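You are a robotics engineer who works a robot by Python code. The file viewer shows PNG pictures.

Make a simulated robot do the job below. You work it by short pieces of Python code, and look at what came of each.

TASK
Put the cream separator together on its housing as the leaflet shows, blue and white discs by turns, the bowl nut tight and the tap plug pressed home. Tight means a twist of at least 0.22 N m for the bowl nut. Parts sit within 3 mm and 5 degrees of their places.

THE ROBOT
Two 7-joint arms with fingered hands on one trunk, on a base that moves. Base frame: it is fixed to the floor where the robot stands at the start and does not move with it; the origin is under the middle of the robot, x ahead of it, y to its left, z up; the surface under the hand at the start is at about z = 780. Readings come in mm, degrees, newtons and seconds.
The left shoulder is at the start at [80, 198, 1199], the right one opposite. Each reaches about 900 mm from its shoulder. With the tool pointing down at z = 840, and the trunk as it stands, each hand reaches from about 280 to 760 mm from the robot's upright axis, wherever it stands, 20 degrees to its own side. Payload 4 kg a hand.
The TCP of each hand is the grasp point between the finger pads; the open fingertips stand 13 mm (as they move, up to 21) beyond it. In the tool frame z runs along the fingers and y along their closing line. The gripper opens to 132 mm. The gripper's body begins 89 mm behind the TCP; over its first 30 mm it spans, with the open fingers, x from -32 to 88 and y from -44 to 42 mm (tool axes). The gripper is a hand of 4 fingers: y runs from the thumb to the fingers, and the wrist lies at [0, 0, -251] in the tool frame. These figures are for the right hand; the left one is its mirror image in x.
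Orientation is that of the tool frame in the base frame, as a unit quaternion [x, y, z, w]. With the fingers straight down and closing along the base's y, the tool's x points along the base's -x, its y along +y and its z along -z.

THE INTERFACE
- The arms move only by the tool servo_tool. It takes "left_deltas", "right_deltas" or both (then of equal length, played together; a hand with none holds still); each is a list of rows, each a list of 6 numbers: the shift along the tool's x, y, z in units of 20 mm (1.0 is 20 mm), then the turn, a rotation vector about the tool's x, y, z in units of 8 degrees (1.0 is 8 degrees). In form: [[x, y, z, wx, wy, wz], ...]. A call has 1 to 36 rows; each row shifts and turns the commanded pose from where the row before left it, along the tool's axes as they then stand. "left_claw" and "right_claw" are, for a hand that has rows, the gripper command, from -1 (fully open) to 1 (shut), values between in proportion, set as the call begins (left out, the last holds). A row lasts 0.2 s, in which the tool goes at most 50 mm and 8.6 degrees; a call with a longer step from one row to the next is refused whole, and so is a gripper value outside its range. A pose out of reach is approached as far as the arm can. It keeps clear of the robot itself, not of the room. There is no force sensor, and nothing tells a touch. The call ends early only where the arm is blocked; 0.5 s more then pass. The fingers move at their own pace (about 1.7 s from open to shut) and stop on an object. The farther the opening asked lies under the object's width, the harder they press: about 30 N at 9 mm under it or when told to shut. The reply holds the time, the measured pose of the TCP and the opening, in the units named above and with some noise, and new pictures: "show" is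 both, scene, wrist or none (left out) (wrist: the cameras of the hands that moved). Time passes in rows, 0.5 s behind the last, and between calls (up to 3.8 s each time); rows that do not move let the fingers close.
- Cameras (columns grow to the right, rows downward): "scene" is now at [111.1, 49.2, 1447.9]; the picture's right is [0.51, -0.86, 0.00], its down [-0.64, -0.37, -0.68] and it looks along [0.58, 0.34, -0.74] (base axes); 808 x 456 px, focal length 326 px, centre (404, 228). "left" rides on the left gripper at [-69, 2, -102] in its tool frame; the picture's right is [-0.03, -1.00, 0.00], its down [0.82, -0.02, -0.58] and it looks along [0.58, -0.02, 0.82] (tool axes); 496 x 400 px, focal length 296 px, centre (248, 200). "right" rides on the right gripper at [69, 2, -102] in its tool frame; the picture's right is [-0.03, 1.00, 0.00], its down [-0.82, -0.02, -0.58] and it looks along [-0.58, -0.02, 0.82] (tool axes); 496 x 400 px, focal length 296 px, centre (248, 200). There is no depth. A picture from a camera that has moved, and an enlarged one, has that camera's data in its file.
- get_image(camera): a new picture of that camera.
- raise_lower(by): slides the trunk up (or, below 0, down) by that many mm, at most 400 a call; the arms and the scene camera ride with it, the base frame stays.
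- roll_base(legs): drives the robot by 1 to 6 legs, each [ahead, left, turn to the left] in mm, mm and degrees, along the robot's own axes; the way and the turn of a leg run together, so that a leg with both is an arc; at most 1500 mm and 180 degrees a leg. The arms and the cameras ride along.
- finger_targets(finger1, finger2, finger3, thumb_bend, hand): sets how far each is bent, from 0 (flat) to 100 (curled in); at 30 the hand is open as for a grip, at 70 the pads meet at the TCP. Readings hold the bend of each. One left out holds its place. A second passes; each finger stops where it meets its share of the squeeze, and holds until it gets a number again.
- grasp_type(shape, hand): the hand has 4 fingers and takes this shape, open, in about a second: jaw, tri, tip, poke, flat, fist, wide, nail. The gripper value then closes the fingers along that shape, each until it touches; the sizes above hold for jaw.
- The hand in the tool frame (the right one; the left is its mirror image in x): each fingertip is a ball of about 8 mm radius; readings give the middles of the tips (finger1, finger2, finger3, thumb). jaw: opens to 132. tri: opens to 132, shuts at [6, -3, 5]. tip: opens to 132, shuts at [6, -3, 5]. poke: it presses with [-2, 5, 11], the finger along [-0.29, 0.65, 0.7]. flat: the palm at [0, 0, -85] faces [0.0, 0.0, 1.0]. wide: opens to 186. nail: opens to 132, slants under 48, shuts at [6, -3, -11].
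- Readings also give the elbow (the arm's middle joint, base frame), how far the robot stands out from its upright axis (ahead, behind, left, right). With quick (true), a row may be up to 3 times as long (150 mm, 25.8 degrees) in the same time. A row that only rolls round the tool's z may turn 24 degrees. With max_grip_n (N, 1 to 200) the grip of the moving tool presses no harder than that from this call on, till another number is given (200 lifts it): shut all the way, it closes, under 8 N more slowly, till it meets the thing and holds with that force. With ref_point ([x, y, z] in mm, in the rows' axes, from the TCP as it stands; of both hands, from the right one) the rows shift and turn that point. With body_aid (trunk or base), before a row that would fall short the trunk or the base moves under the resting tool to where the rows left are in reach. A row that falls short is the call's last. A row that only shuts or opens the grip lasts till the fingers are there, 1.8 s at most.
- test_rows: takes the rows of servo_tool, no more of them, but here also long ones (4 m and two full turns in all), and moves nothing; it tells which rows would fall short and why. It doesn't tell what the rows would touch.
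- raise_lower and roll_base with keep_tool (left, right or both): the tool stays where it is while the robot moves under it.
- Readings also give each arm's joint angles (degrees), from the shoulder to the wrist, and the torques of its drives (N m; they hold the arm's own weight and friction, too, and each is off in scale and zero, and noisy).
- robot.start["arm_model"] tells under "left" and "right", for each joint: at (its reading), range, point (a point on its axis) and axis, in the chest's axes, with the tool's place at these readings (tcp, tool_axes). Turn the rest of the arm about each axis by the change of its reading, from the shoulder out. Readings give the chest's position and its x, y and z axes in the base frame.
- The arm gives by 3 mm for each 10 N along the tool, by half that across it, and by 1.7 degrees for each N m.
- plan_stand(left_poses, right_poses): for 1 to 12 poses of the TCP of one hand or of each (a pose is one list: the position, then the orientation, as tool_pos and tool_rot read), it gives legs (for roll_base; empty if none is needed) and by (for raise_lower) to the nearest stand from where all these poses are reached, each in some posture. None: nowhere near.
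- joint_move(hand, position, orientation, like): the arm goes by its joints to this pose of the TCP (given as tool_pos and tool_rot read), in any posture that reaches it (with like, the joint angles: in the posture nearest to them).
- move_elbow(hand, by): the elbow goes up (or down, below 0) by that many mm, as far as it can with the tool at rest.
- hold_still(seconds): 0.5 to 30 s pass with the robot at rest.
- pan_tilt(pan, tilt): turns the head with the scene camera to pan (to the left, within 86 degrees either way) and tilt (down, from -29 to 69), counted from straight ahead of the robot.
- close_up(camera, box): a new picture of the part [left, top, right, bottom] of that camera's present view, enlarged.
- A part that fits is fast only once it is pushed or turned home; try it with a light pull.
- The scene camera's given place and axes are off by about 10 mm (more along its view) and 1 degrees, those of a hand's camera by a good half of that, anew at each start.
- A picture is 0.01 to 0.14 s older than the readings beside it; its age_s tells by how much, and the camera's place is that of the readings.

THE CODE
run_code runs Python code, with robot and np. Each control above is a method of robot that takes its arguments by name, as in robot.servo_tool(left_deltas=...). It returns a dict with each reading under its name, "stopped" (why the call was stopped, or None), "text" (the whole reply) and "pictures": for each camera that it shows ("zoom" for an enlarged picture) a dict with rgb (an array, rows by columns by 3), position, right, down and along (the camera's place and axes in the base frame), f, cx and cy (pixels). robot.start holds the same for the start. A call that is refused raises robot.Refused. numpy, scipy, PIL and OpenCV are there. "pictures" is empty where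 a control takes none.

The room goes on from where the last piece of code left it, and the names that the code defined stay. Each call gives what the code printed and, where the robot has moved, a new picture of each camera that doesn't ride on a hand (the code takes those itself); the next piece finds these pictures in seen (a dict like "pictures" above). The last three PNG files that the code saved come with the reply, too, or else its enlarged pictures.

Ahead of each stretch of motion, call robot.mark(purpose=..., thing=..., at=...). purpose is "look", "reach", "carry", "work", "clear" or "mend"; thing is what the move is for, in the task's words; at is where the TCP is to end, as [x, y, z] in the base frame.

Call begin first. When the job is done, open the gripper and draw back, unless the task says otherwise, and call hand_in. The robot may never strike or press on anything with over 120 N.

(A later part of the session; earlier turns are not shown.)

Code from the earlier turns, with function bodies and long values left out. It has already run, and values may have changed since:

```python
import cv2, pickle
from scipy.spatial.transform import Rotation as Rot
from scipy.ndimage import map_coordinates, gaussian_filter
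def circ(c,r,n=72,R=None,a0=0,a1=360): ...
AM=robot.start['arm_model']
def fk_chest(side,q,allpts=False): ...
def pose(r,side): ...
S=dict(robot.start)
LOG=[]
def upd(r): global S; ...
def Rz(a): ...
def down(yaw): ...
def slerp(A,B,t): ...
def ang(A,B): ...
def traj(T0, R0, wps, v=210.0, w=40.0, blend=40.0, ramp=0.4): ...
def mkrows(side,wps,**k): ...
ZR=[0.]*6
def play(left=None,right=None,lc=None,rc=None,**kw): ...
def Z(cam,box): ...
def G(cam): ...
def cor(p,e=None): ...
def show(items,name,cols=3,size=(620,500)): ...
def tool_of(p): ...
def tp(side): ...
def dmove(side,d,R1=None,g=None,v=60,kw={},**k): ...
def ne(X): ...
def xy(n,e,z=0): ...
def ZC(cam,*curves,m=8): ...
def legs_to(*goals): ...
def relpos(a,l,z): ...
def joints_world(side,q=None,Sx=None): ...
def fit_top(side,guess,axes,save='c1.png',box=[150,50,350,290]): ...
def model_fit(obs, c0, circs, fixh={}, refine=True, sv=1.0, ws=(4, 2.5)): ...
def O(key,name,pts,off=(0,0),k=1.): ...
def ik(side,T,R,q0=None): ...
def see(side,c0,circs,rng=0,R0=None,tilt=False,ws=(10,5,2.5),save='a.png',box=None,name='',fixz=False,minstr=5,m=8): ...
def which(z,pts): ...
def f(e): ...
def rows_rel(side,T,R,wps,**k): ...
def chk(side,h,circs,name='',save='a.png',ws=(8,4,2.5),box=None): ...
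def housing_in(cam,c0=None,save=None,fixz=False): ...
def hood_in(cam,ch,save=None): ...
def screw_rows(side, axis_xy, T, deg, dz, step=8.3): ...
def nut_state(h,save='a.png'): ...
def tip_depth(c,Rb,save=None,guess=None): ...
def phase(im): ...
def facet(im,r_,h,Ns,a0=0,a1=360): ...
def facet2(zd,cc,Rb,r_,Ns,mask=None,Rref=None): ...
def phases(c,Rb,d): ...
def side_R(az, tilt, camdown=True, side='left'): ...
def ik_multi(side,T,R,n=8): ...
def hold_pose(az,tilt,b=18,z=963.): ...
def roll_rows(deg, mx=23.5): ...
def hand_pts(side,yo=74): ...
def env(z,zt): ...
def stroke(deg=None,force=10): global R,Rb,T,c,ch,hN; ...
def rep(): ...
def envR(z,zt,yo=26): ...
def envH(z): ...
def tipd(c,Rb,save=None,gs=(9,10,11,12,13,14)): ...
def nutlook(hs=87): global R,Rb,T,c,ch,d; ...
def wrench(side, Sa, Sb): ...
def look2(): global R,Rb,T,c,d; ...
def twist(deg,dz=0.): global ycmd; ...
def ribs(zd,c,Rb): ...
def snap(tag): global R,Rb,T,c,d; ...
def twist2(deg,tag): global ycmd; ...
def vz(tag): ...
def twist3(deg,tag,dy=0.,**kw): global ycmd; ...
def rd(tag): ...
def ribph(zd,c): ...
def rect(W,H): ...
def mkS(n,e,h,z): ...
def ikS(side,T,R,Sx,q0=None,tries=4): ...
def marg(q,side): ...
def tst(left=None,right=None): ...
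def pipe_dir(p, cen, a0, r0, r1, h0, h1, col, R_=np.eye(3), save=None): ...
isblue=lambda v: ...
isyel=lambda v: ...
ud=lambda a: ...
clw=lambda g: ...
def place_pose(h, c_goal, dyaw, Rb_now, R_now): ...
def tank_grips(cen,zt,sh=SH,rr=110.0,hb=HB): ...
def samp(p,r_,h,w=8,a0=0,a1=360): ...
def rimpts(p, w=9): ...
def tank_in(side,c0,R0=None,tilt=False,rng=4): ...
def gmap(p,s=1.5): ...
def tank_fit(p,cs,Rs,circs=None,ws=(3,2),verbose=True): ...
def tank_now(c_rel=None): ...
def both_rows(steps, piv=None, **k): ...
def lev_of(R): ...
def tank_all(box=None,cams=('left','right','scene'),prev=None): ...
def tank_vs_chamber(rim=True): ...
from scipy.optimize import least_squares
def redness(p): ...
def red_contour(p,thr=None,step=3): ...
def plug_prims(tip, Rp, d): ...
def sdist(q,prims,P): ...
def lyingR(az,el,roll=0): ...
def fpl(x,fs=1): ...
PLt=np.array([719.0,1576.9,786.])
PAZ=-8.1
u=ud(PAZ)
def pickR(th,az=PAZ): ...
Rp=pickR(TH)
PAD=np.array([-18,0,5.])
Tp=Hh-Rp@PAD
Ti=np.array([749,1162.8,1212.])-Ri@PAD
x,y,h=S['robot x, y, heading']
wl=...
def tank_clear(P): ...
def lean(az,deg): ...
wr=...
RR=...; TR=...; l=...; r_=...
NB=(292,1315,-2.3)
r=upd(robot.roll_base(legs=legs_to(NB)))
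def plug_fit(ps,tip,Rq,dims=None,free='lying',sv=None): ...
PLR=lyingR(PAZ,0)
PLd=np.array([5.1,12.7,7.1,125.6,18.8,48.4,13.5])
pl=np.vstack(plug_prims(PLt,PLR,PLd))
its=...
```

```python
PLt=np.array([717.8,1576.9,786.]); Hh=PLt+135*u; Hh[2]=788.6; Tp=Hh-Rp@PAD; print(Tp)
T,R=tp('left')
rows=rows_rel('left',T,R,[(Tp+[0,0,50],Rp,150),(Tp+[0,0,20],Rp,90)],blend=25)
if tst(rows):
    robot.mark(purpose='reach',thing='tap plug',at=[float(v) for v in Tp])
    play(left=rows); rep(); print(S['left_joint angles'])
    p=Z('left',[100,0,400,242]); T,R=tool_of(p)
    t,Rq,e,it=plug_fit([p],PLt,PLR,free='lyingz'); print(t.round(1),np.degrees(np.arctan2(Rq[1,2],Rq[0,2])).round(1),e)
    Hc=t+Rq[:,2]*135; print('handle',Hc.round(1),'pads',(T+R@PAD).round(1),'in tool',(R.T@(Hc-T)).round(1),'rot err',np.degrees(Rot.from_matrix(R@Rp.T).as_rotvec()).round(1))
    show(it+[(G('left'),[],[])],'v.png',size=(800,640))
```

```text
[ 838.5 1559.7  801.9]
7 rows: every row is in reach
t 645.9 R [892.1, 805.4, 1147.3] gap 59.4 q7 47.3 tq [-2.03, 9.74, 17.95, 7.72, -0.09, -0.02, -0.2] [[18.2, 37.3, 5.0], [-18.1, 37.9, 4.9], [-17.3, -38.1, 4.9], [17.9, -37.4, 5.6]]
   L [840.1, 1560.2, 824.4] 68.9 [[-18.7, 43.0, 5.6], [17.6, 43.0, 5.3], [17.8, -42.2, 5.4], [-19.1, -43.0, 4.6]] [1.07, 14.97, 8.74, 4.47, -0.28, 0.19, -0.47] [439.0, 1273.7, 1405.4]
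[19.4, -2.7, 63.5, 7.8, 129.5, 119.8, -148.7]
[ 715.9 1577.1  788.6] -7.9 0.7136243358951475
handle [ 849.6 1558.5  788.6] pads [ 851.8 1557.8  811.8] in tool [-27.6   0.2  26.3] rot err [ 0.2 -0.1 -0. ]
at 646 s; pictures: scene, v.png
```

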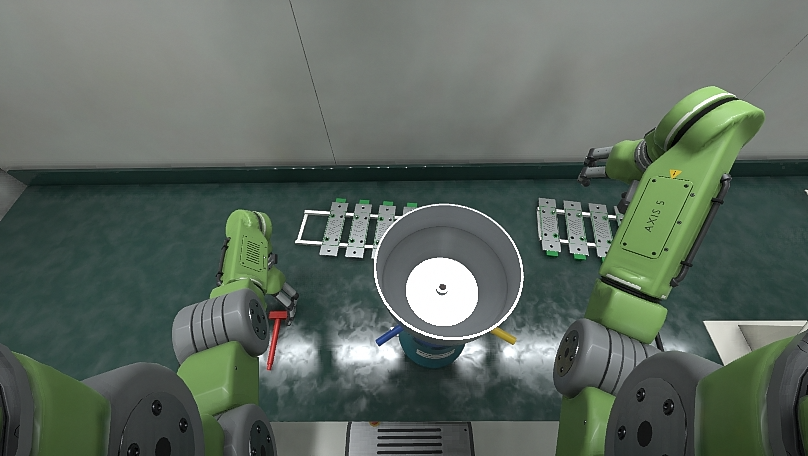

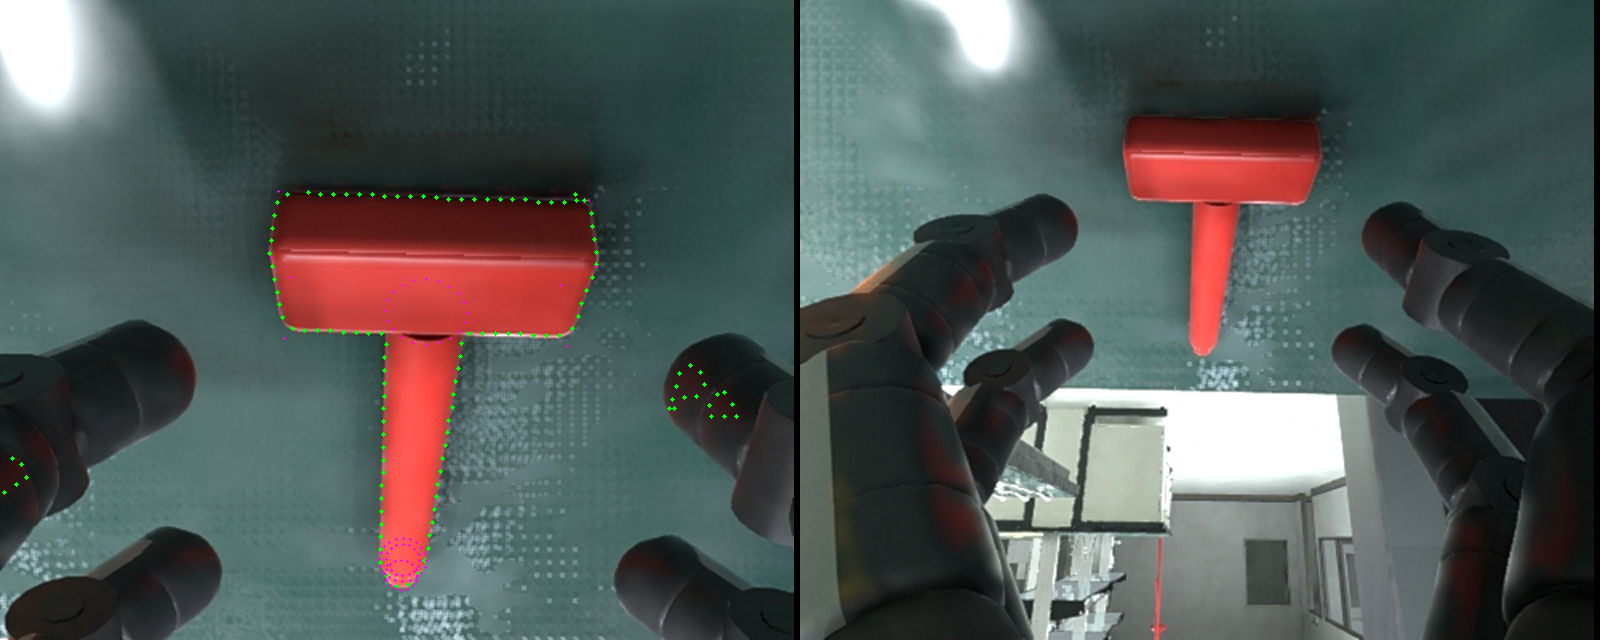

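```python
Hh=np.array([849.4,1558.5,788.1]); Tp=Hh-Rp@PAD; Sb_=dict(S)
robot.mark(purpose='reach',thing='tap plug',at=[float(v) for v in Tp])
T,R=tp('left')
play(left=rows_rel('left',T,R,[(Tp,Rp,40)]),lc=clw(60)); rep(); print(wrench('left',Sb_,S).round(1))
p=Z('left',[100,40,400,282]); T,R=tool_of(p)
t,Rq,e,it=plug_fit([p],PLt,PLR,free='lyingz'); print(t.round(1),np.degrees(np.arctan2(Rq[1,2],Rq[0,2])).round(1),e)
Hc=t+Rq[:,2]*135; print('handle',Hc.round(1),'pads',(T+R@PAD).round(1),'in tool',(R.T@(Hc-T)).round(1),'rot err',np.degrees(Rot.from_matrix(R@Rp.T).as_rotvec()).round(1))
tips=np.array(S['left_fingertips'])@R.T+T; print(tips.round(1))
zs=ZC('scene',circ(Hh,50),m=3)
show([(p,[],[tips]),(zs,[],[tips])],'v.png',size=(900,700))
```

```text
t 647.2 R [890.6, 806.0, 1146.1] gap 59.4 q7 47.3 tq [-2.83, 11.41, 17.85, 7.59, -0.19, -0.06, -0.12] [[18.2, 37.3, 5.0], [-18.1, 37.9, 4.9], [-17.3, -38.1, 4.9], [17.9, -37.4, 5.6]]
   L [837.8, 1561.6, 803.6] 59.7 [[-18.5, 37.3, 5.1], [17.3, 38.8, 5.5], [18.3, -37.5, 5.1], [-18.2, -37.8, 5.3]] [0.19, 12.33, 6.99, 3.28, 0.35, -0.18, -0.5] [436.9, 1273.6, 1405.4]
[ 0.5  2.3  6.9 -0.2  0.4  0.2]
[ 748.8 1560.7  817. ] 2.3 18.872667347180045
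handle [ 883.7 1566.2  817. ] pads [ 850.7 1559.9  789.9] in tool [-32.1  11.  -34.3] rot err [ 0.2 -0.1  0. ]
[[ 856.3 1596.8  789.7]
 [ 825.6 1602.6  807.2]
 [ 814.2 1527.1  807.8]
 [ 845.4 1522.5  789.4]]
at 647 s; pictures: scene, v.png
```

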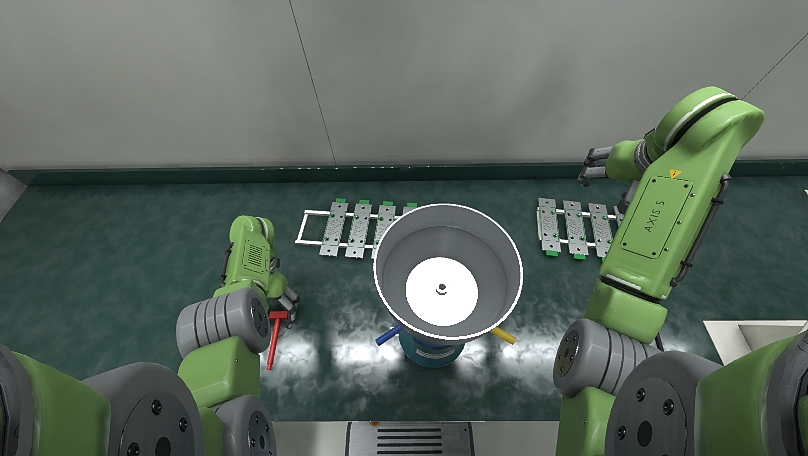

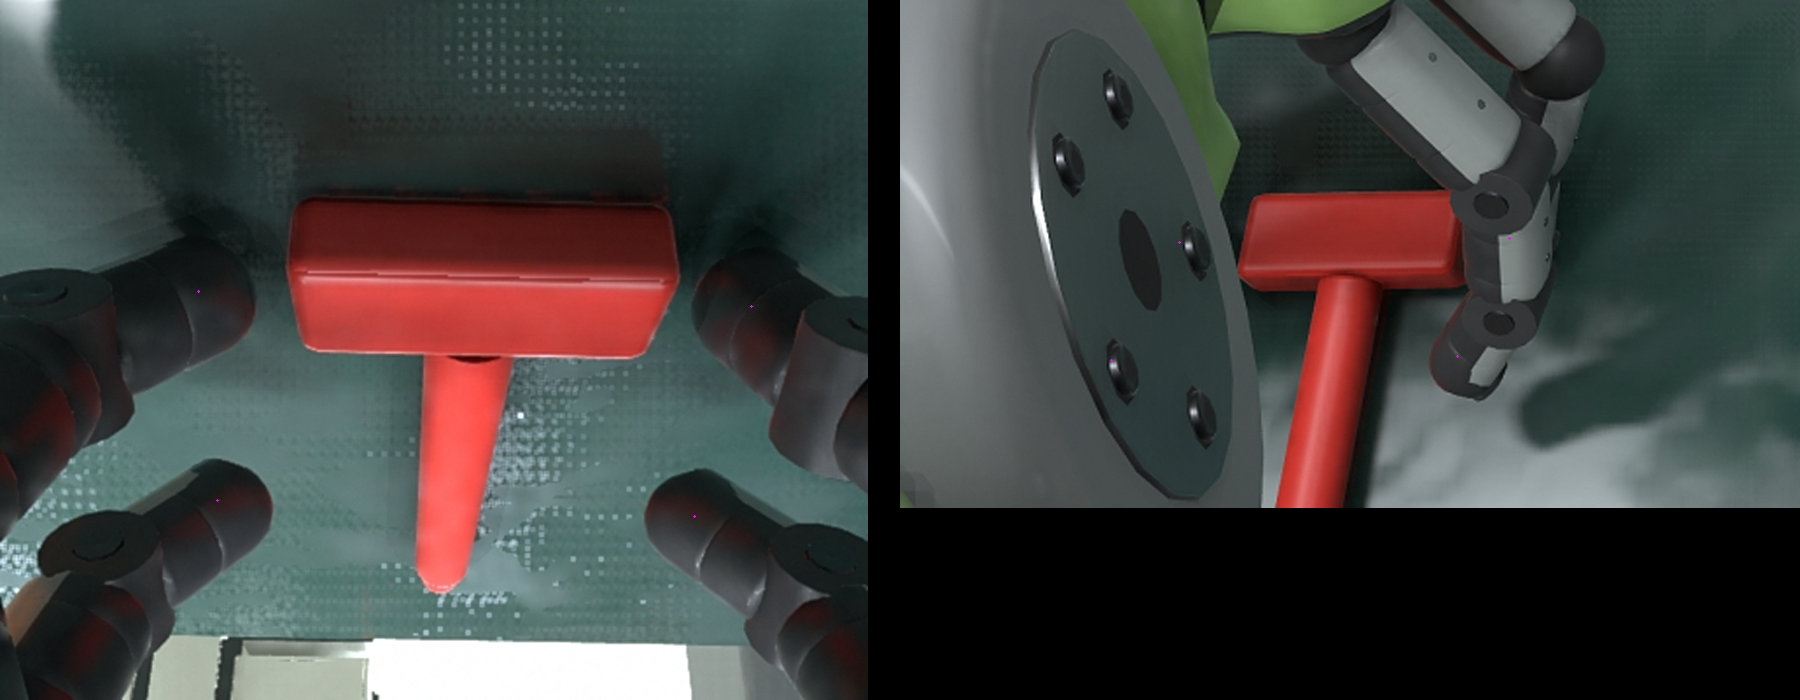

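```python
def red_contour(p,step=3,big=True):
    im=gaussian_filter(p['rgb'].astype(float),(0.7,0.7,0)); rd=im[...,0]-np.maximum(im[...,1],im[...,2]); rn=rd/(im.sum(2)+30)
    m=(rn>0.10)&(rd>14)&(im[...,1]<1.5*im[...,2]+14)
    m=cv2.morphologyEx(m.astype(np.uint8),cv2.MORPH_CLOSE,np.ones((3,3),np.uint8))
    cs,_=cv2.findContours(m,cv2.RETR_EXTERNAL,cv2.CHAIN_APPROX_NONE); out=[]
    for c in cs:
        if cv2.contourArea(c)<120: continue
        mk=np.zeros_like(m); cv2.drawContours(mk,[c],-1,1,-1)
        if np.percentile(rd[mk>0],80)>50: out.append(c[:,0,:])
    P=np.vstack(out)[::step].astype(float)+0.5; H,W=m.shape
    return P[(P[:,0]>2)&(P[:,1]>2)&(P[:,0]<W-2)&(P[:,1]<H-2)]
t,Rq,e,it=plug_fit([p],np.array([715.9,1577.1,788.6]),PLR,free='lyingz'); print(t.round(1),np.degrees(np.arctan2(Rq[1,2],Rq[0,2])).round(1),e)
Hc=t+Rq[:,2]*135; print('handle',Hc.round(1),'pads',(T+R@PAD).round(1),'in tool',(R.T@(Hc-T)).round(1))
print([ (l_['left_joint torques']) for l_ in LOG[-3:]])
show(it,'v.png',size=(900,700))
```

```text
[ 715.9 1578.2  786.6] -7.9 0.6462026218247772
handle [ 849.7 1559.7  786.6] pads [ 850.7 1559.9  789.9] in tool [-18.8  -0.3   8.3]
[[0.76, 13.82, 9.19, 4.76, -0.09, 0.17, -0.41], [1.07, 14.97, 8.74, 4.47, -0.28, 0.19, -0.47], [0.19, 12.33, 6.99, 3.28, 0.35, -0.18, -0.5]]
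at 647 s; pictures: v.png
```

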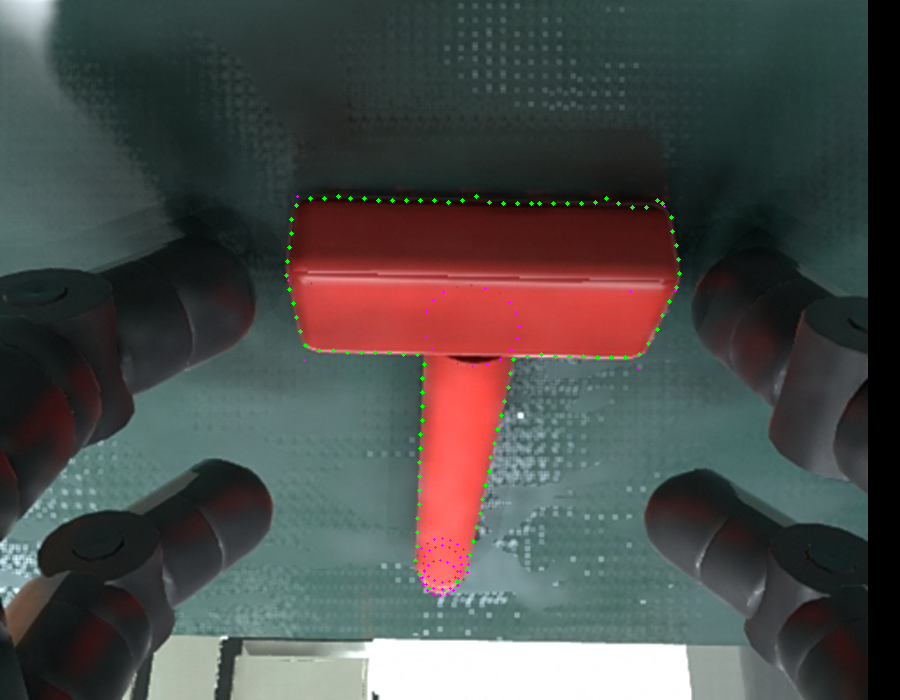

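```python
T,R=tp('left')
row=[float(v) for v in R.T@np.array([-0.5,0,1.2])/20]+[0,0,0]
play(left=[row,ZR,ZR,ZR,ZR],lc=clw(32),max_grip_n=24); rep(); print(S['left_bend'],wrench('left',Sb_,S).round(1))
def plug_in(t0,R0,box=[100,40,400,282],free='full'):
    p=Z('left',box); T,R=tool_of(p)
    t,Rq,e,it=plug_fit([p],t0,R0,free=free)
    Hc=t+Rq[:,2]*135; a=R.T@Rq[:,2]
    print('tip',t.round(1),'handle',Hc.round(1),'err %.2f'%e,'| in tool: handle',(R.T@(Hc-T)).round(1),'axis angle from z %.1f side %.1f'%(np.degrees(np.arctan2(-a[0],-a[2])),np.degrees(np.arcsin(a[1]))),'| axis',np.degrees(Rq[:,2]).round(1))
    return t,Rq,T,R,it
t,Rq,T,R,it=plug_in(t,Rq)
show(it,'v.png',size=(900,700))
```

```text
t 648.7 R [891.6, 805.6, 1146.7] gap 59.4 q7 47.3 tq [-1.98, 10.2, 18.75, 7.89, -0.16, -0.05, -0.15] [[18.2, 37.3, 5.0], [-18.1, 37.9, 4.9], [-17.3, -38.1, 4.9], [17.9, -37.4, 5.6]]
   L [837.9, 1561.6, 803.4] 34.4 [[-17.7, 33.3, 5.1], [17.5, 5.9, -1.1], [17.5, -6.3, -1.4], [-18.9, -26.7, 5.0]] [0.29, 13.67, 7.23, 3.19, 0.18, 0.15, -0.54] [437.9, 1275.3, 1405.7]
[55.0, 73.0, 72.0, 58.0] [-0.6  1.8  4.7 -0.1 -0.3  0.1]
tip [ 723.8 1579.   769.6] handle [ 856.  1561.4  790.9] err 1.47 | in tool: handle [-21.2   3.1   4. ] axis angle from z 51.2 side 0.4 | axis [56.1 -7.5  9. ]
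at 649 s; pictures: scene, v.png
```

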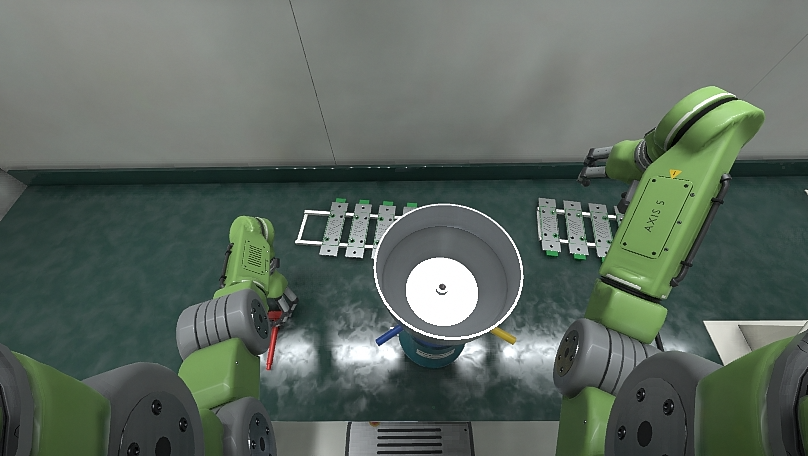

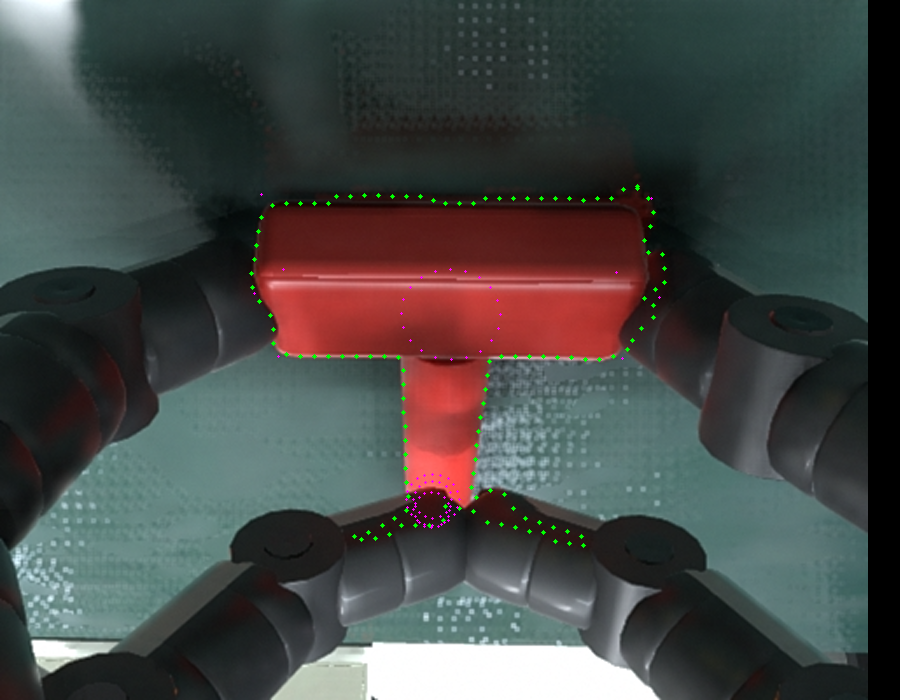

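```python
r=upd(robot.finger_targets(finger2=54,finger3=54,hand='left')); print(r['stopped']); rep(); print(S['left_bend'])
PLR2=lyingR(-7.9,0)
t,Rq,T,R,it=plug_in(np.array([716.3,1581,787.]),PLR2)
show(it,'v.png',size=(900,700))
```

```text
None
t 649.8 R [891.6, 805.6, 1146.7] gap 59.4 q7 47.3 tq [-2.58, 10.32, 18.24, 8.3, -0.12, -0.04, -0.15] [[18.2, 37.3, 5.0], [-18.1, 37.9, 4.9], [-17.3, -38.1, 4.9], [17.9, -37.4, 5.6]]
   L [837.9, 1561.5, 803.6] 44.9 [[-17.7, 33.3, 5.1], [18.3, 34.9, 4.1], [17.8, -34.7, 5.3], [-18.9, -26.7, 5.0]] [0.48, 13.25, 7.25, 3.31, 0.13, 0.11, -0.49] [437.9, 1275.3, 1405.7]
[55.0, 54.0, 54.0, 58.0]
tip [ 718.7 1578.7  788.2] handle [ 852.6 1561.8  788.4] err 0.79 | in tool: handle [-19.6   3.1   8. ] axis angle from z 60.2 side 0.8 | axis [56.8 -7.2  0.1]
at 650 s; pictures: scene, v.png
```

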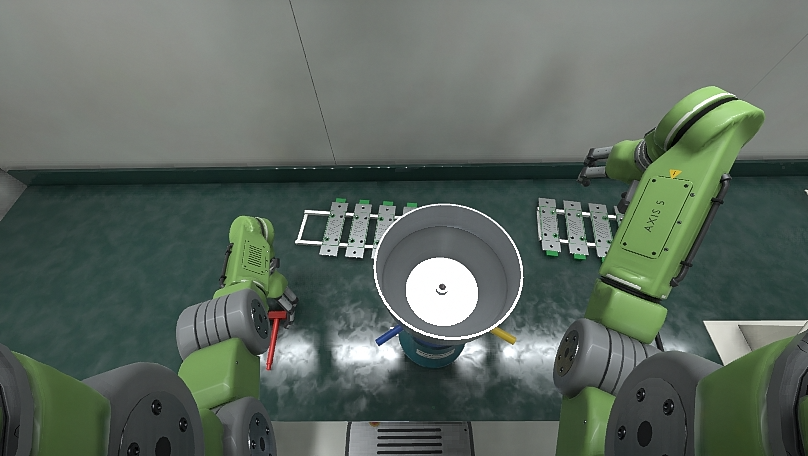

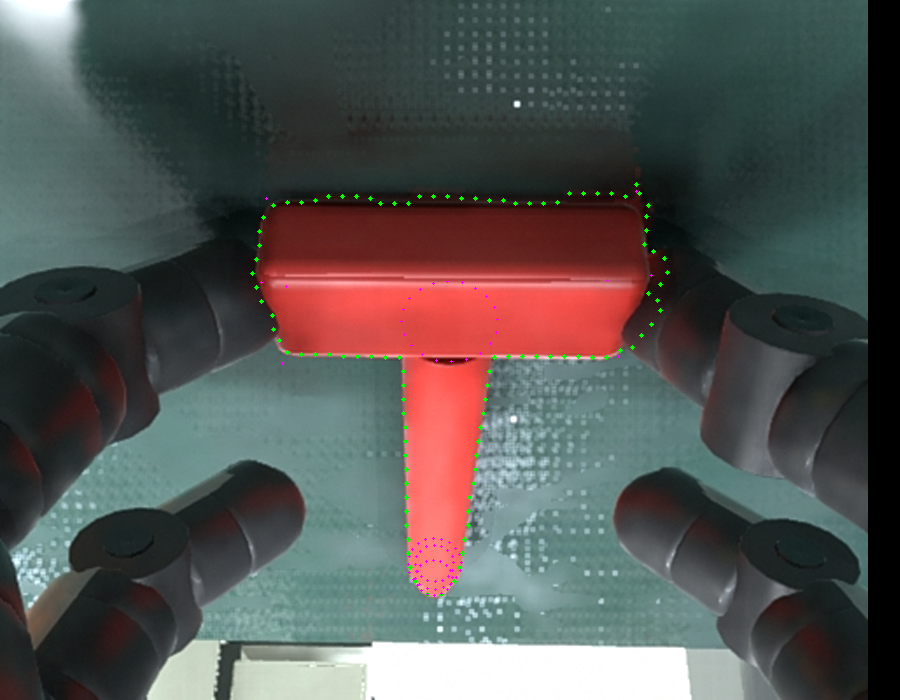

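```python
robot.mark(purpose='carry',thing='tap plug',at=[float(v) for v in Ti])
T0_,R0_=tp('left'); tin=R0_.T@(t-T0_); Rin=R0_.T@Rq
dmove('left',[0,0,30],v=45); rep()
T,R=tp('left')
t,Rq,T,R,it=plug_in(T+R@tin,R@Rin)
zs=ZC('scene',np.vstack(plug_prims(t,Rq,PLd)),m=12)
show(it+[(zs,[],plug_prims(t,Rq,PLd))],'v.png',size=(900,700))
```

```text
t 651.2 R [891.8, 805.8, 1146.8] gap 59.4 q7 47.3 tq [-1.88, 10.45, 18.58, 8.26, -0.06, -0.03, -0.17] [[18.2, 37.3, 5.0], [-18.1, 37.9, 4.9], [-17.3, -38.1, 4.9], [17.9, -37.4, 5.6]]
   L [836.5, 1560.1, 831.4] 44.9 [[-17.7, 33.3, 5.1], [18.3, 34.9, 4.1], [17.8, -34.7, 5.3], [-18.9, -26.7, 5.0]] [0.3, 15.77, 8.47, 4.0, -0.3, 0.25, -0.44] [438.3, 1275.6, 1405.7]
tip [ 716.4 1578.2  808.9] handle [ 850.2 1561.7  815.8] err 0.51 | in tool: handle [-19.1   3.2   7.3] axis angle from z 57.2 side 1.0 | axis [56.8 -7.   2.9]
at 651 s; pictures: scene, v.png
```

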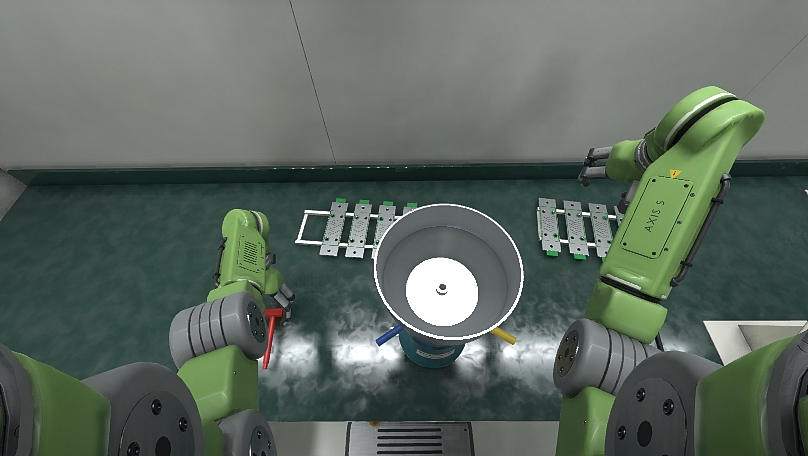

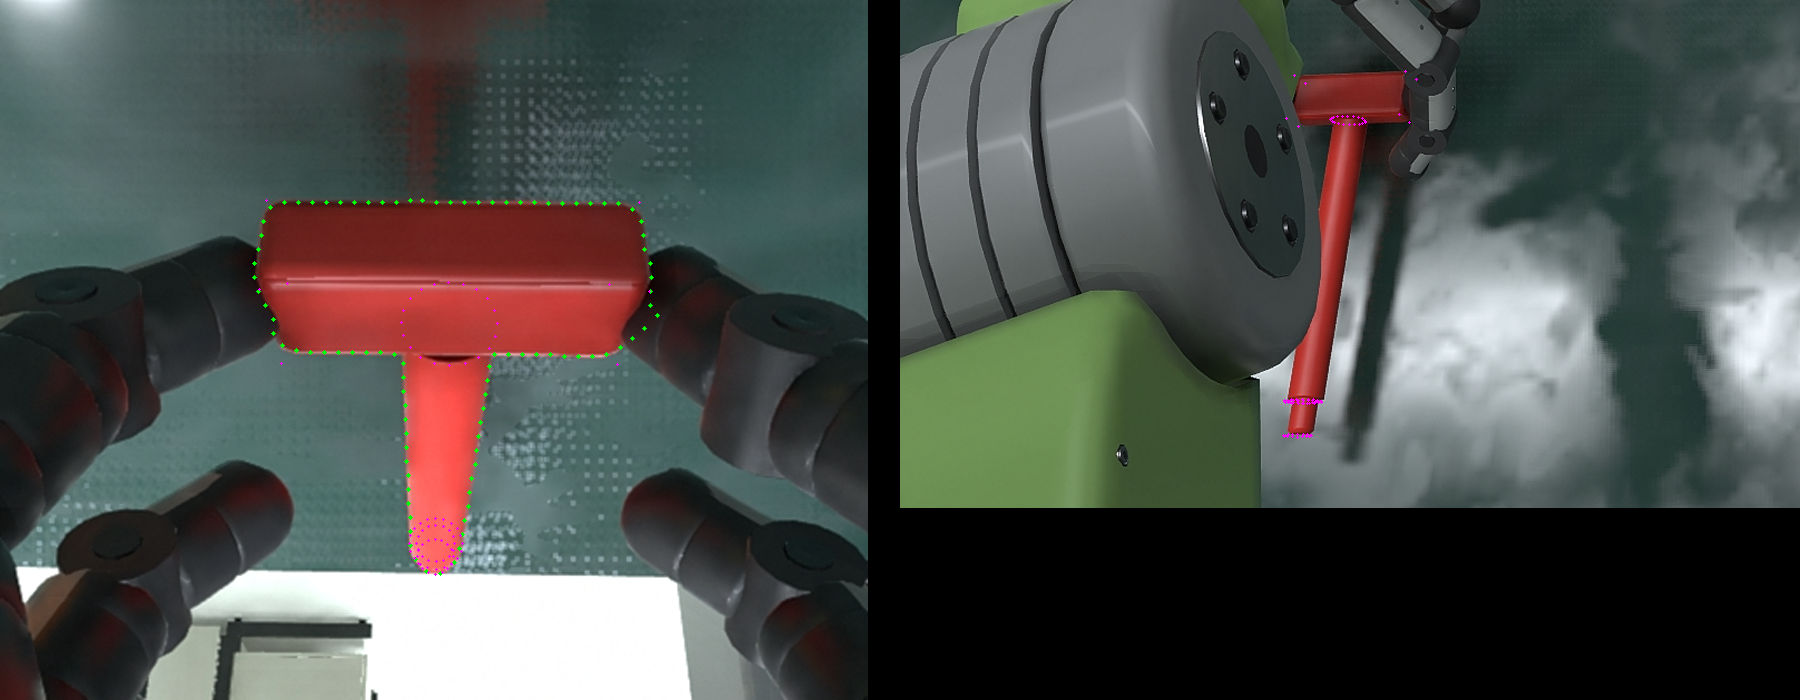

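```python
tin=R.T@(t-T); Rin=R.T@Rq; print(tin.round(1))
NZ=np.array([748.8,1162.8,1089.8])
def upR(az=-8.6):
    # upright plug: x along the handle (to the left), z up
    return np.stack([ud(az+90),ud(az+180),np.array([0,0,1.])],1)
print(np.round(Rq,2),np.round(upR(),2))
def hand_for(tip,Rpl=None):
    Rh=(upR() if Rpl is None else Rpl)@Rin.T; return np.array(tip)-Rh@tin,Rh
Th,Rh=hand_for(NZ+[0,0,120]); Tl,_=hand_for(NZ+[0,0,-13]); print(Th.round(1),Tl.round(1),Rh.round(2),ang(Rh,R))
for n in (-30,10,50):
    for e in (1000,1060,1120):
        Sx=mkS(n,e,-2.3,1406)
        print(n,e,'high',ikS('left',Th,Rh,Sx,q0=[-10,0,60,100,130,110,-120]),'ins',ikS('left',Tl,Rh,Sx,q0=[-10,0,30,115,140,95,-110]))
print(G('scene')['position'])
```

```text
[94.3  0.9 80.4]
[[ 0.1 -0.1  1. ]
 [ 1.  -0.  -0.1]
 [ 0.   1.   0.1]] [[ 0.1 -1.   0. ]
 [ 1.   0.1  0. ]
 [ 0.   0.   1. ]]
[ 732.1 1162.6 1332.6] [ 732.1 1162.6 1199.6] [[-0.5  0.2  0.8]
 [ 0.1  1.  -0.1]
 [-0.8  0.  -0.5]] 87.11953979971689
-30 1000 high (array([  12.,    9.,   53.,   96.,  144.,  128., -141.]), 0.0) ins (array([  11.,   13.,   10.,  123.,  155.,  109., -132.]), 0.0)
-30 1060 high (array([   1.,    3.,   63.,   90.,  139.,  123., -134.]), 0.0) ins (array([   1.,   10.,   15.,  121.,  147.,  108., -126.]), 0.0)
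-30 1120 high (array([  -9.,    1.,   68.,   86.,  132.,  120., -128.]), 0.0) ins (array([  -9.,    9.,   18.,  118.,  139.,  107., -120.]), 0.0)
10 1000 high (array([  13.,   -3.,   66.,   97.,  145.,  129., -142.]), 0.0) ins (array([  13.,    2.,   20.,  126.,  155.,  111., -134.]), 0.0)
10 1060 high (array([   1.,   -8.,   71.,   94.,  137.,  126., -136.]), 0.0) ins (array([   1.,   -2.,   26.,  123.,  146.,  109., -127.]), 0.0)
10 1120 high (array([ -10.,   -8.,   73.,   91.,  128.,  124., -130.]), 0.0) ins (array([ -11.,   -4.,   30.,  119.,  137.,  108., -120.]), 0.0)
50 1000 high (array([  14.,  -13.,   73.,  102.,  144.,  133., -144.]), 0.0) ins (array([  14.,   -9.,   29.,  128.,  156.,  112., -135.]), 0.0)
50 1060 high (array([   1.,  -16.,   76.,  101.,  134.,  130., -139.]), 0.0) ins (array([   1.,  -15.,   36.,  125.,  146.,  108., -126.]), 0.0)
50 1120 high (array([ -12.,  -16.,   77.,   98.,  123.,  129., -133.]), 0.0) ins (array([ -13.,  -17.,   41.,  120.,  136.,  107., -118.]), 0.0)
[ 544.7 1259.5 1639.4]
at 651 s; pictures: none, as the robot has not moved
```

```python
NB=(25,1050,-2.3); Bp=xy(NB[0],NB[1]); hp=-8.6
x,y,h=S['robot x, y, heading']
Th,Rh=hand_for(NZ+[0,0,125]); hrel=Rz(hp).T@(Th-Bp); print(hrel)
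Tc=relpos(*hrel); Rc=Rz(h-hp)@Rh
T,R=tp('left')
wps=[(T+[0,0,50],R,120),(T*0.45+Tc*0.55+[10,0,0],slerp(R,Rc,0.7),200),(Tc,Rc,200)]
ps=traj(T,R,wps); print([int((p+Q@tin)[2]) for p,Q in ps]); print([int(np.linalg.norm((p+Q@tin-NZ)[:2])) for p,Q in ps])
rows=rows_rel('left',T,R,wps)
if tst(rows):
    play(left=rows); rep(); print(S['left_joint angles'],S['left_elbow'],ne(S['left_elbow']),ne(S['right_elbow']))
    T,R=tp('left'); t,Rq,T,R,it=plug_in(T+R@tin,R@Rin); show(it,'v.png',size=(900,700))
```

```text
[ 567.2  208.8 1337.6]
[814, 832, 855, 872, 886, 900, 916, 934, 953, 976, 1005, 1038, 1072, 1106, 1142, 1178, 1205, 1214]
[416, 416, 414, 403, 391, 380, 371, 364, 359, 357, 356, 356, 358, 360, 365, 371, 376, 378]
18 rows: every row is in reach
STOPPED stopped in row 8 (left hand): the arm was blocked (arm near the robot's body); the commanded pose is now the measured one
t 653.2 R [893.5, 805.5, 1147.2] gap 59.4 q7 48.1 tq [-1.51, 9.34, 18.91, 7.95, 0.02, 0.07, -0.11] [[18.2, 37.3, 5.0], [-18.1, 37.9, 4.9], [-17.3, -38.1, 4.9], [17.9, -37.4, 5.6]]
   L [887.2, 1522.8, 982.0] 44.9 [[-17.7, 33.3, 5.1], [18.3, 34.9, 4.1], [17.8, -34.7, 5.3], [-18.9, -26.7, 5.0]] [0.88, 8.92, 9.87, 5.27, -0.11, 0.09, -0.48] [439.2, 1274.4, 1410.4]
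[18.1, -38.7, 95.2, 43.6, 132.2, 129.7, -155.5] [599.7, 1467.7, 1219.4] [ 435.  1524.6] [ 451.  1068.6]
tip [ 787.9 1539.4  906.3] handle [ 905.3 1523.8  971.1] err 0.52 | in tool: handle [-18.3   3.1   9.8] axis angle from z 57.9 side 1.0 | axis [49.8 -6.6 27.5]
at 653 s; pictures: scene, v.png
```

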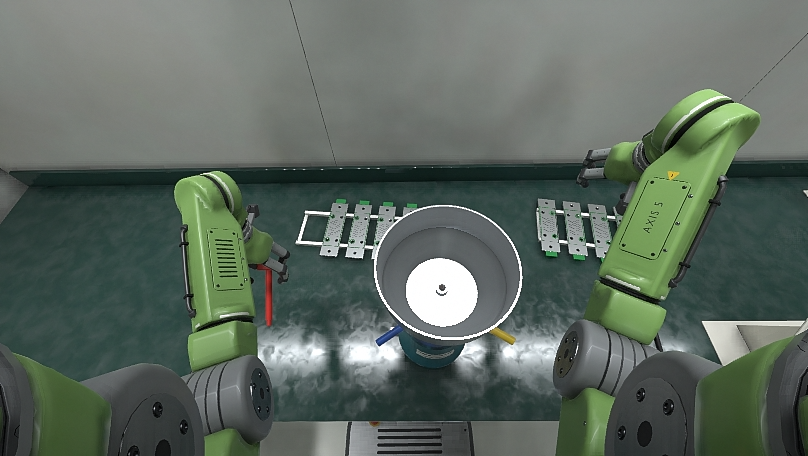

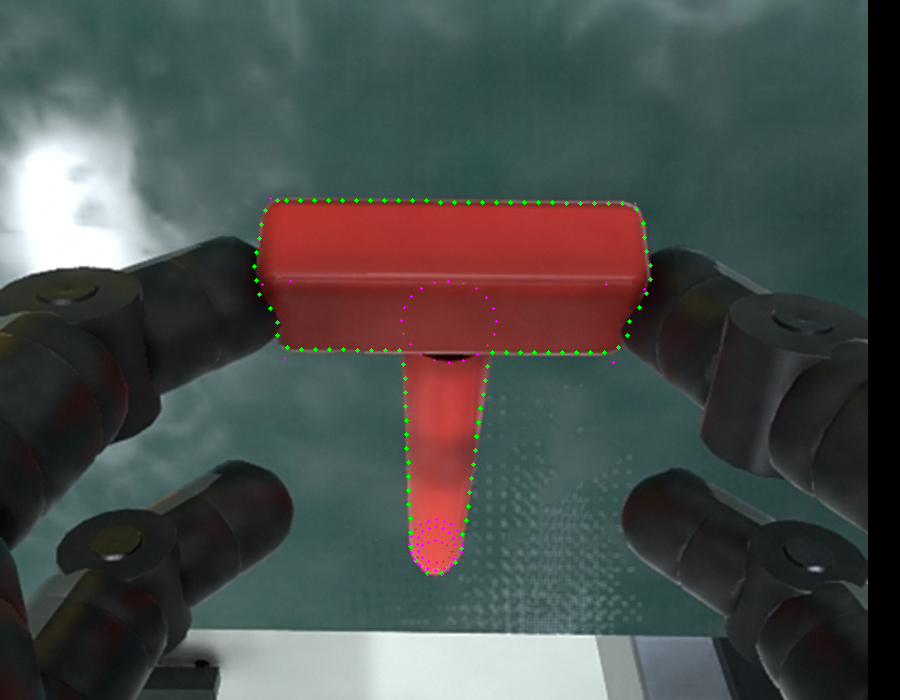

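```python
print(S['text'][:600])
T,R=tp('left'); x,y,h=S['robot x, y, heading']; print(Rz(h).T@(T-[x,y,0]))
Tc=relpos(*hrel); Rc=Rz(h-hp)@Rh
wps=[(relpos(560,290,1040),slerp(R,Rc,0.4),170),(relpos(610,250,1200),slerp(R,Rc,0.8),200),(Tc,Rc,200)]
ps=traj(T,R,wps); print([int((p+Q@tin)[2]) for p,Q in ps])
q=None
for p,Q in ps[::2]:
    q,e=ik('left',p,Q,q); print(q,e)
rows=rows_rel('left',T,R,wps); tst(rows)
```

```text
t: 653.2
left_tool_pos: [887.2, 1522.8, 982.0]
left_tool_rot: [0.076, 0.997, 0.001, -0.031]
left_finger_gap: 44.9
left_shape: fingers
left_bend: [55.0, 54.0, 54.0, 58.0]
left_fingertips: [[-17.7, 33.3, 5.1], [18.3, 34.9, 4.1], [17.8, -34.7, 5.3], [-18.9, -26.7, 5.0]]
left_joint angles: [18.1, -38.7, 95.2, 43.6, 132.2, 129.7, -155.5]
left_joint torques: [0.88, 8.92, 9.87, 5.27, -0.11, 0.09, -0.48]
left_elbow: [599.7, 1467.7, 1219.4]
right_tool_pos: [893.5, 805.5, 1147.2]
right_tool_rot: [0.276, 0.93, -0.052, 0.235]
right_finger_gap: 59.4
right_shape: wide
right_bend: [52.0, 52.0, 52.0, 52.0]
ri
[414.2 308.3 981.9]
[908, 910, 915, 920, 926, 943, 972, 1003, 1036, 1071, 1107, 1143, 1178, 1205, 1214]
[  18.  -37.   94.   43.  133.  129. -155.] 0.0
[  17.  -32.   90.   46.  140.  122. -149.] 0.0
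[  15.  -25.   86.   49.  147.  113. -142.] 0.0
[  13.  -25.   86.   55.  152.  107. -137.] 0.0
[  11.  -26.   88.   62.  154.  104. -133.] 0.0
[   8.  -28.   91.   70.  154.  103. -129.] 0.0
[   6.  -31.   95.   79.  150.  109. -129.] 0.0
[   4.  -29.   95.   83.  146.  113. -130.] 0.0
15 rows: every row is in reach
at 653 s; pictures: scene, 1913_zoom.png
```

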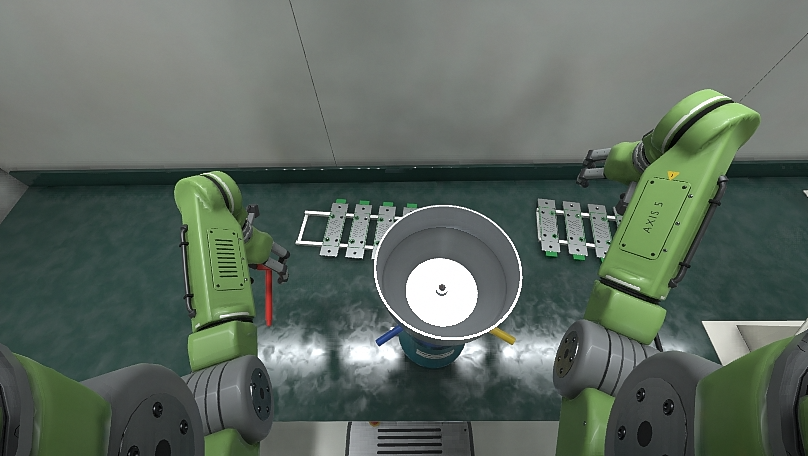

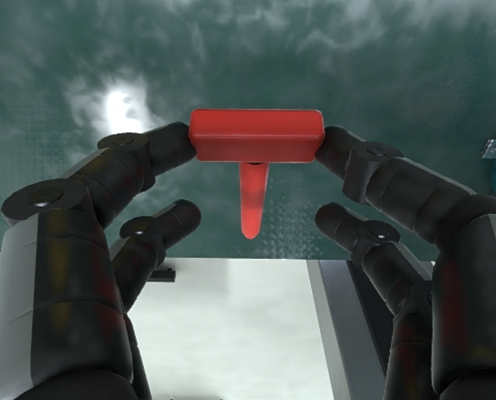

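```python
def ik_q3(side,T,R,q3,q0,Sx=None):
    Sx=S if Sx is None else Sx
    C=np.array(Sx['chest axes']).T; Tc_=C.T@(np.array(T)-Sx['chest position']); Rc_=C.T@R; rg=np.array(AM[side]['range'])
    def f(q):
        t_,r_=fk_chest(side,q); return np.r_[t_-Tc_,Rot.from_matrix(r_@Rc_.T).as_rotvec()*200,(q[2]-q3)]
    s=least_squares(f,np.clip(q0,rg[:,0]+.1,rg[:,1]-.1),bounds=(rg[:,0],rg[:,1])); return s.x,np.linalg.norm(s.fun)
for nm,(T_,R_) in (('now',(T,R)),('carry',(Tc,Rc)),('seat',(Tc-[0,0,138],Rc))):
    q=np.array(S['left_joint angles'],float)
    for q3 in (94,75,55,35,15):
        q,e=ik_q3('left',T_,R_,q3,q); J=joints_world('left',q)
        J=J[0] if isinstance(J,tuple) else J
        print(nm,q.round(),round(e,1),[ (Rz(h).T@(np.array(J[i])-[x,y,0])).round().tolist() for i in (2,3)])
print([(l_['t'],l_['left_joint angles'][1:4]) for l_ in LOG if l_['left_joint angles'][1]<-25][:10])
```

```text
now [  19.  -37.   94.   43.  132.  130. -156.] 0.0 [[-13.0, 159.0, 1277.0], [139.0, 211.0, 1215.0]]
now [  19.  -29.   75.   62.  122.  145. -167.] 0.0 [[6.0, 166.0, 1264.0], [144.0, 212.0, 1173.0]]
now [  18.  -24.   62.   74.  115.  152. -172.] 9.2 [[19.0, 171.0, 1257.0], [145.0, 212.0, 1147.0]]
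now [  18.  -20.   50.   85.  114.  154. -172.] 22.9 [[30.0, 175.0, 1253.0], [141.0, 211.0, 1126.0]]
now [  17.  -13.   34.   98.  112.  155. -172.] 35.0 [[47.0, 181.0, 1248.0], [136.0, 209.0, 1103.0]]
carry [   4.  -28.   94.   84.  146.  114. -130.] 0.0 [[5.0, 187.0, 1263.0], [173.0, 198.0, 1228.0]]
carry [   4.  -12.   75.   96.  138.  127. -138.] 0.0 [[48.0, 190.0, 1247.0], [213.0, 201.0, 1202.0]]
carry [   4.    3.   55.  109.  128.  142. -147.] 0.0 [[92.0, 193.0, 1243.0], [253.0, 203.0, 1184.0]]
carry [   4.   17.   35.  122.  115.  158. -160.] 0.0 [[132.0, 195.0, 1250.0], [286.0, 206.0, 1175.0]]
carry [   4.   27.   17.  133.  110.  164. -166.] 5.6 [[159.0, 197.0, 1261.0], [300.0, 207.0, 1165.0]]
seat [   4.  -56.   94.   83.  162.   76. -116.] 0.0 [[-55.0, 183.0, 1316.0], [78.0, 192.0, 1207.0]]
seat [   4.  -40.   75.   96.  158.   87. -120.] 0.0 [[-25.0, 185.0, 1283.0], [101.0, 193.0, 1166.0]]
seat [   4.  -25.   55.  109.  154.   98. -123.] 0.0 [[12.0, 187.0, 1259.0], [127.0, 195.0, 1131.0]]
seat [   4.  -11.   35.  121.  150.  106. -127.] 0.0 [[51.0, 190.0, 1246.0], [151.0, 197.0, 1107.0]]
seat [   4.    1.   15.  133.  147.  112. -130.] 0.0 [[87.0, 192.0, 1243.0], [169.0, 198.0, 1092.0]]
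[(323.4, [-35.9, 61.0, 68.3]), (324.7, [-32.6, 56.1, 66.1]), (326.2, [-32.6, 56.0, 66.1]), (327.6, [-32.7, 56.0, 66.2]), (332.2, [-32.6, 55.9, 66.1]), (333.9, [-32.6, 56.0, 66.2]), (335.4, [-32.4, 56.0, 65.8]), (340.5, [-36.5, 63.3, 67.1]), (377.7, [-46.7, 26.2, 112.7]), (380.0, [-40.8, 27.0, 106.9])]
at 653 s; pictures: none, as the robot has not moved
```

```python
NB=(-8,1070,-2.3); Bp=xy(NB[0],NB[1]); hrel=Rz(hp).T@(Th-Bp); print(hrel)
Tc=relpos(*hrel)
wps=[(relpos(580,280,1030),slerp(R,Rc,0.4),170),(relpos(635,235,1200),slerp(R,Rc,0.8),200),(Tc,Rc,200)]
rows=rows_rel('left',T,R,wps)
if tst(rows):
    robot.mark(purpose='carry',thing='tap plug',at=[float(v) for v in Tl])
    play(left=rows); rep(); print(S['left_joint angles'],S['left_elbow'],ne(S['left_elbow']),ne(S['right_elbow']))
    T,R=tp('left'); t,Rq,T,R,it=plug_in(T+R@tin,R@Rin); show(it,'v.png',size=(900,700))
```

```text
[ 600.9  190.1 1337.6]
16 rows: every row is in reach
t 656.9 R [891.2, 804.5, 1146.6] gap 59.4 q7 48.7 tq [-1.47, 9.6, 17.66, 8.0, -0.05, -0.02, -0.14] [[18.2, 37.3, 5.0], [-18.1, 37.9, 4.9], [-17.3, -38.1, 4.9], [17.9, -37.4, 5.6]]
   L [1052.8, 1378.0, 1339.9] 44.8 [[-17.7, 33.3, 5.1], [18.3, 34.9, 4.1], [17.8, -34.7, 5.3], [-18.9, -26.7, 5.0]] [1.12, 12.37, 8.71, 4.02, 0.0, -0.63, -0.39] [439.8, 1274.1, 1408.7]
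[-1.3, -22.0, 94.8, 74.8, 143.4, 110.1, -126.1] [648.0, 1444.4, 1237.3] [ 485.6 1506.8] [ 448.9 1071.3]
tip [1067.5 1379.1 1209.1] handle [1076.  1378.1 1343.8] err 0.55 | in tool: handle [-16.5   3.2  15.9] axis angle from z 60.8 side 1.2 | axis [ 3.6 -0.4 57.2]
at 657 s; pictures: scene, v.png
```

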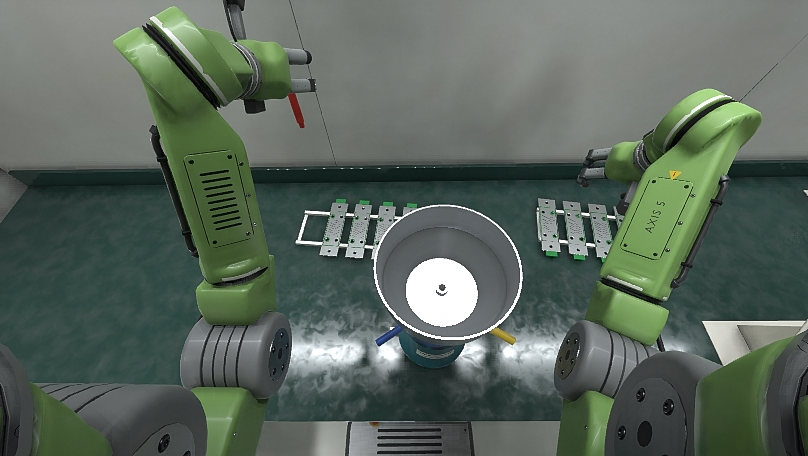

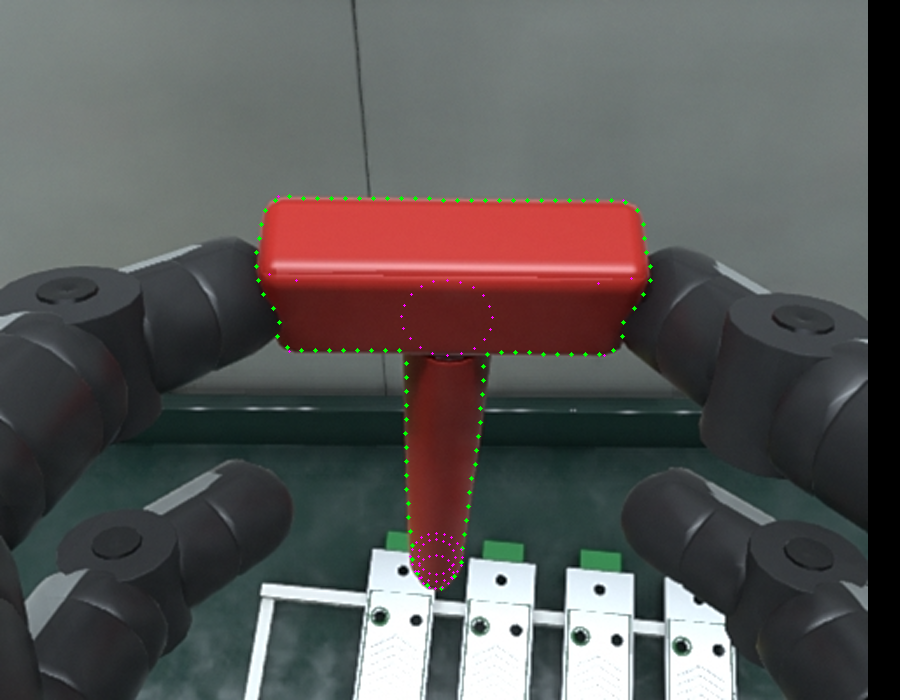

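```python
x,y,h=S['robot x, y, heading']
tipw=T+R@np.array([95.5,0.9,77.5]); rel=Rz(h).T@(tipw-[x,y,0]); print(rel)
Bf=NZ-Rz(-8.6)@rel; nf,ef=ne(Bf); print(nf,ef)
r=upd(robot.roll_base(legs=legs_to((nf,ef,-2.3)))); print(r['stopped'],r['robot x, y, heading'],ne(r['robot x, y, heading'][:2]))
r=upd(robot.move_elbow(hand='left',by=-40)); print(r['stopped']); rep(); print(S['left_joint angles'],S['left_elbow'])
pl_=Z('left',[100,60,400,302]); T,R=tool_of(pl_); tipw=T+R@np.array([95.5,0.9,77.5]); print(tipw)
zs=ZC('scene',circ(NZ,60),circ(NZ+[0,0,270],60),m=3)
show([(pl_,[],[circ(NZ,11,30)]),(zs,[],[circ(NZ,11,30),tipw[None]])],'v.png',size=(950,760))
```

```text
[ 613.1  192.  1216.3]
-3.587336117327112 1070.6892267158366
None [115.6, 1060.4, -8.8] [  -1.5 1066.7]
None
t 660.9 R [570.1, 586.2, 1146.6] gap 59.4 q7 48.7 tq [-1.35, 9.88, 18.61, 9.06, -0.12, -0.13, -0.06] [[18.2, 37.3, 5.0], [-18.1, 37.9, 4.9], [-17.3, -38.1, 4.9], [17.9, -37.4, 5.6]]
   L [734.8, 1157.3, 1337.4] 44.8 [[-17.7, 33.3, 5.1], [18.3, 34.9, 4.1], [17.8, -34.7, 5.3], [-18.9, -26.7, 5.0]] [0.54, 11.3, 9.11, 4.63, -0.11, -0.56, -0.38] [120.8, 1057.1, 1408.4]
[-1.3, -21.9, 94.7, 74.7, 143.4, 110.0, -126.0] [334.3, 1223.7, 1237.2]
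[ 749.3 1157.4 1215.4]
at 661 s; pictures: scene, v.png
```

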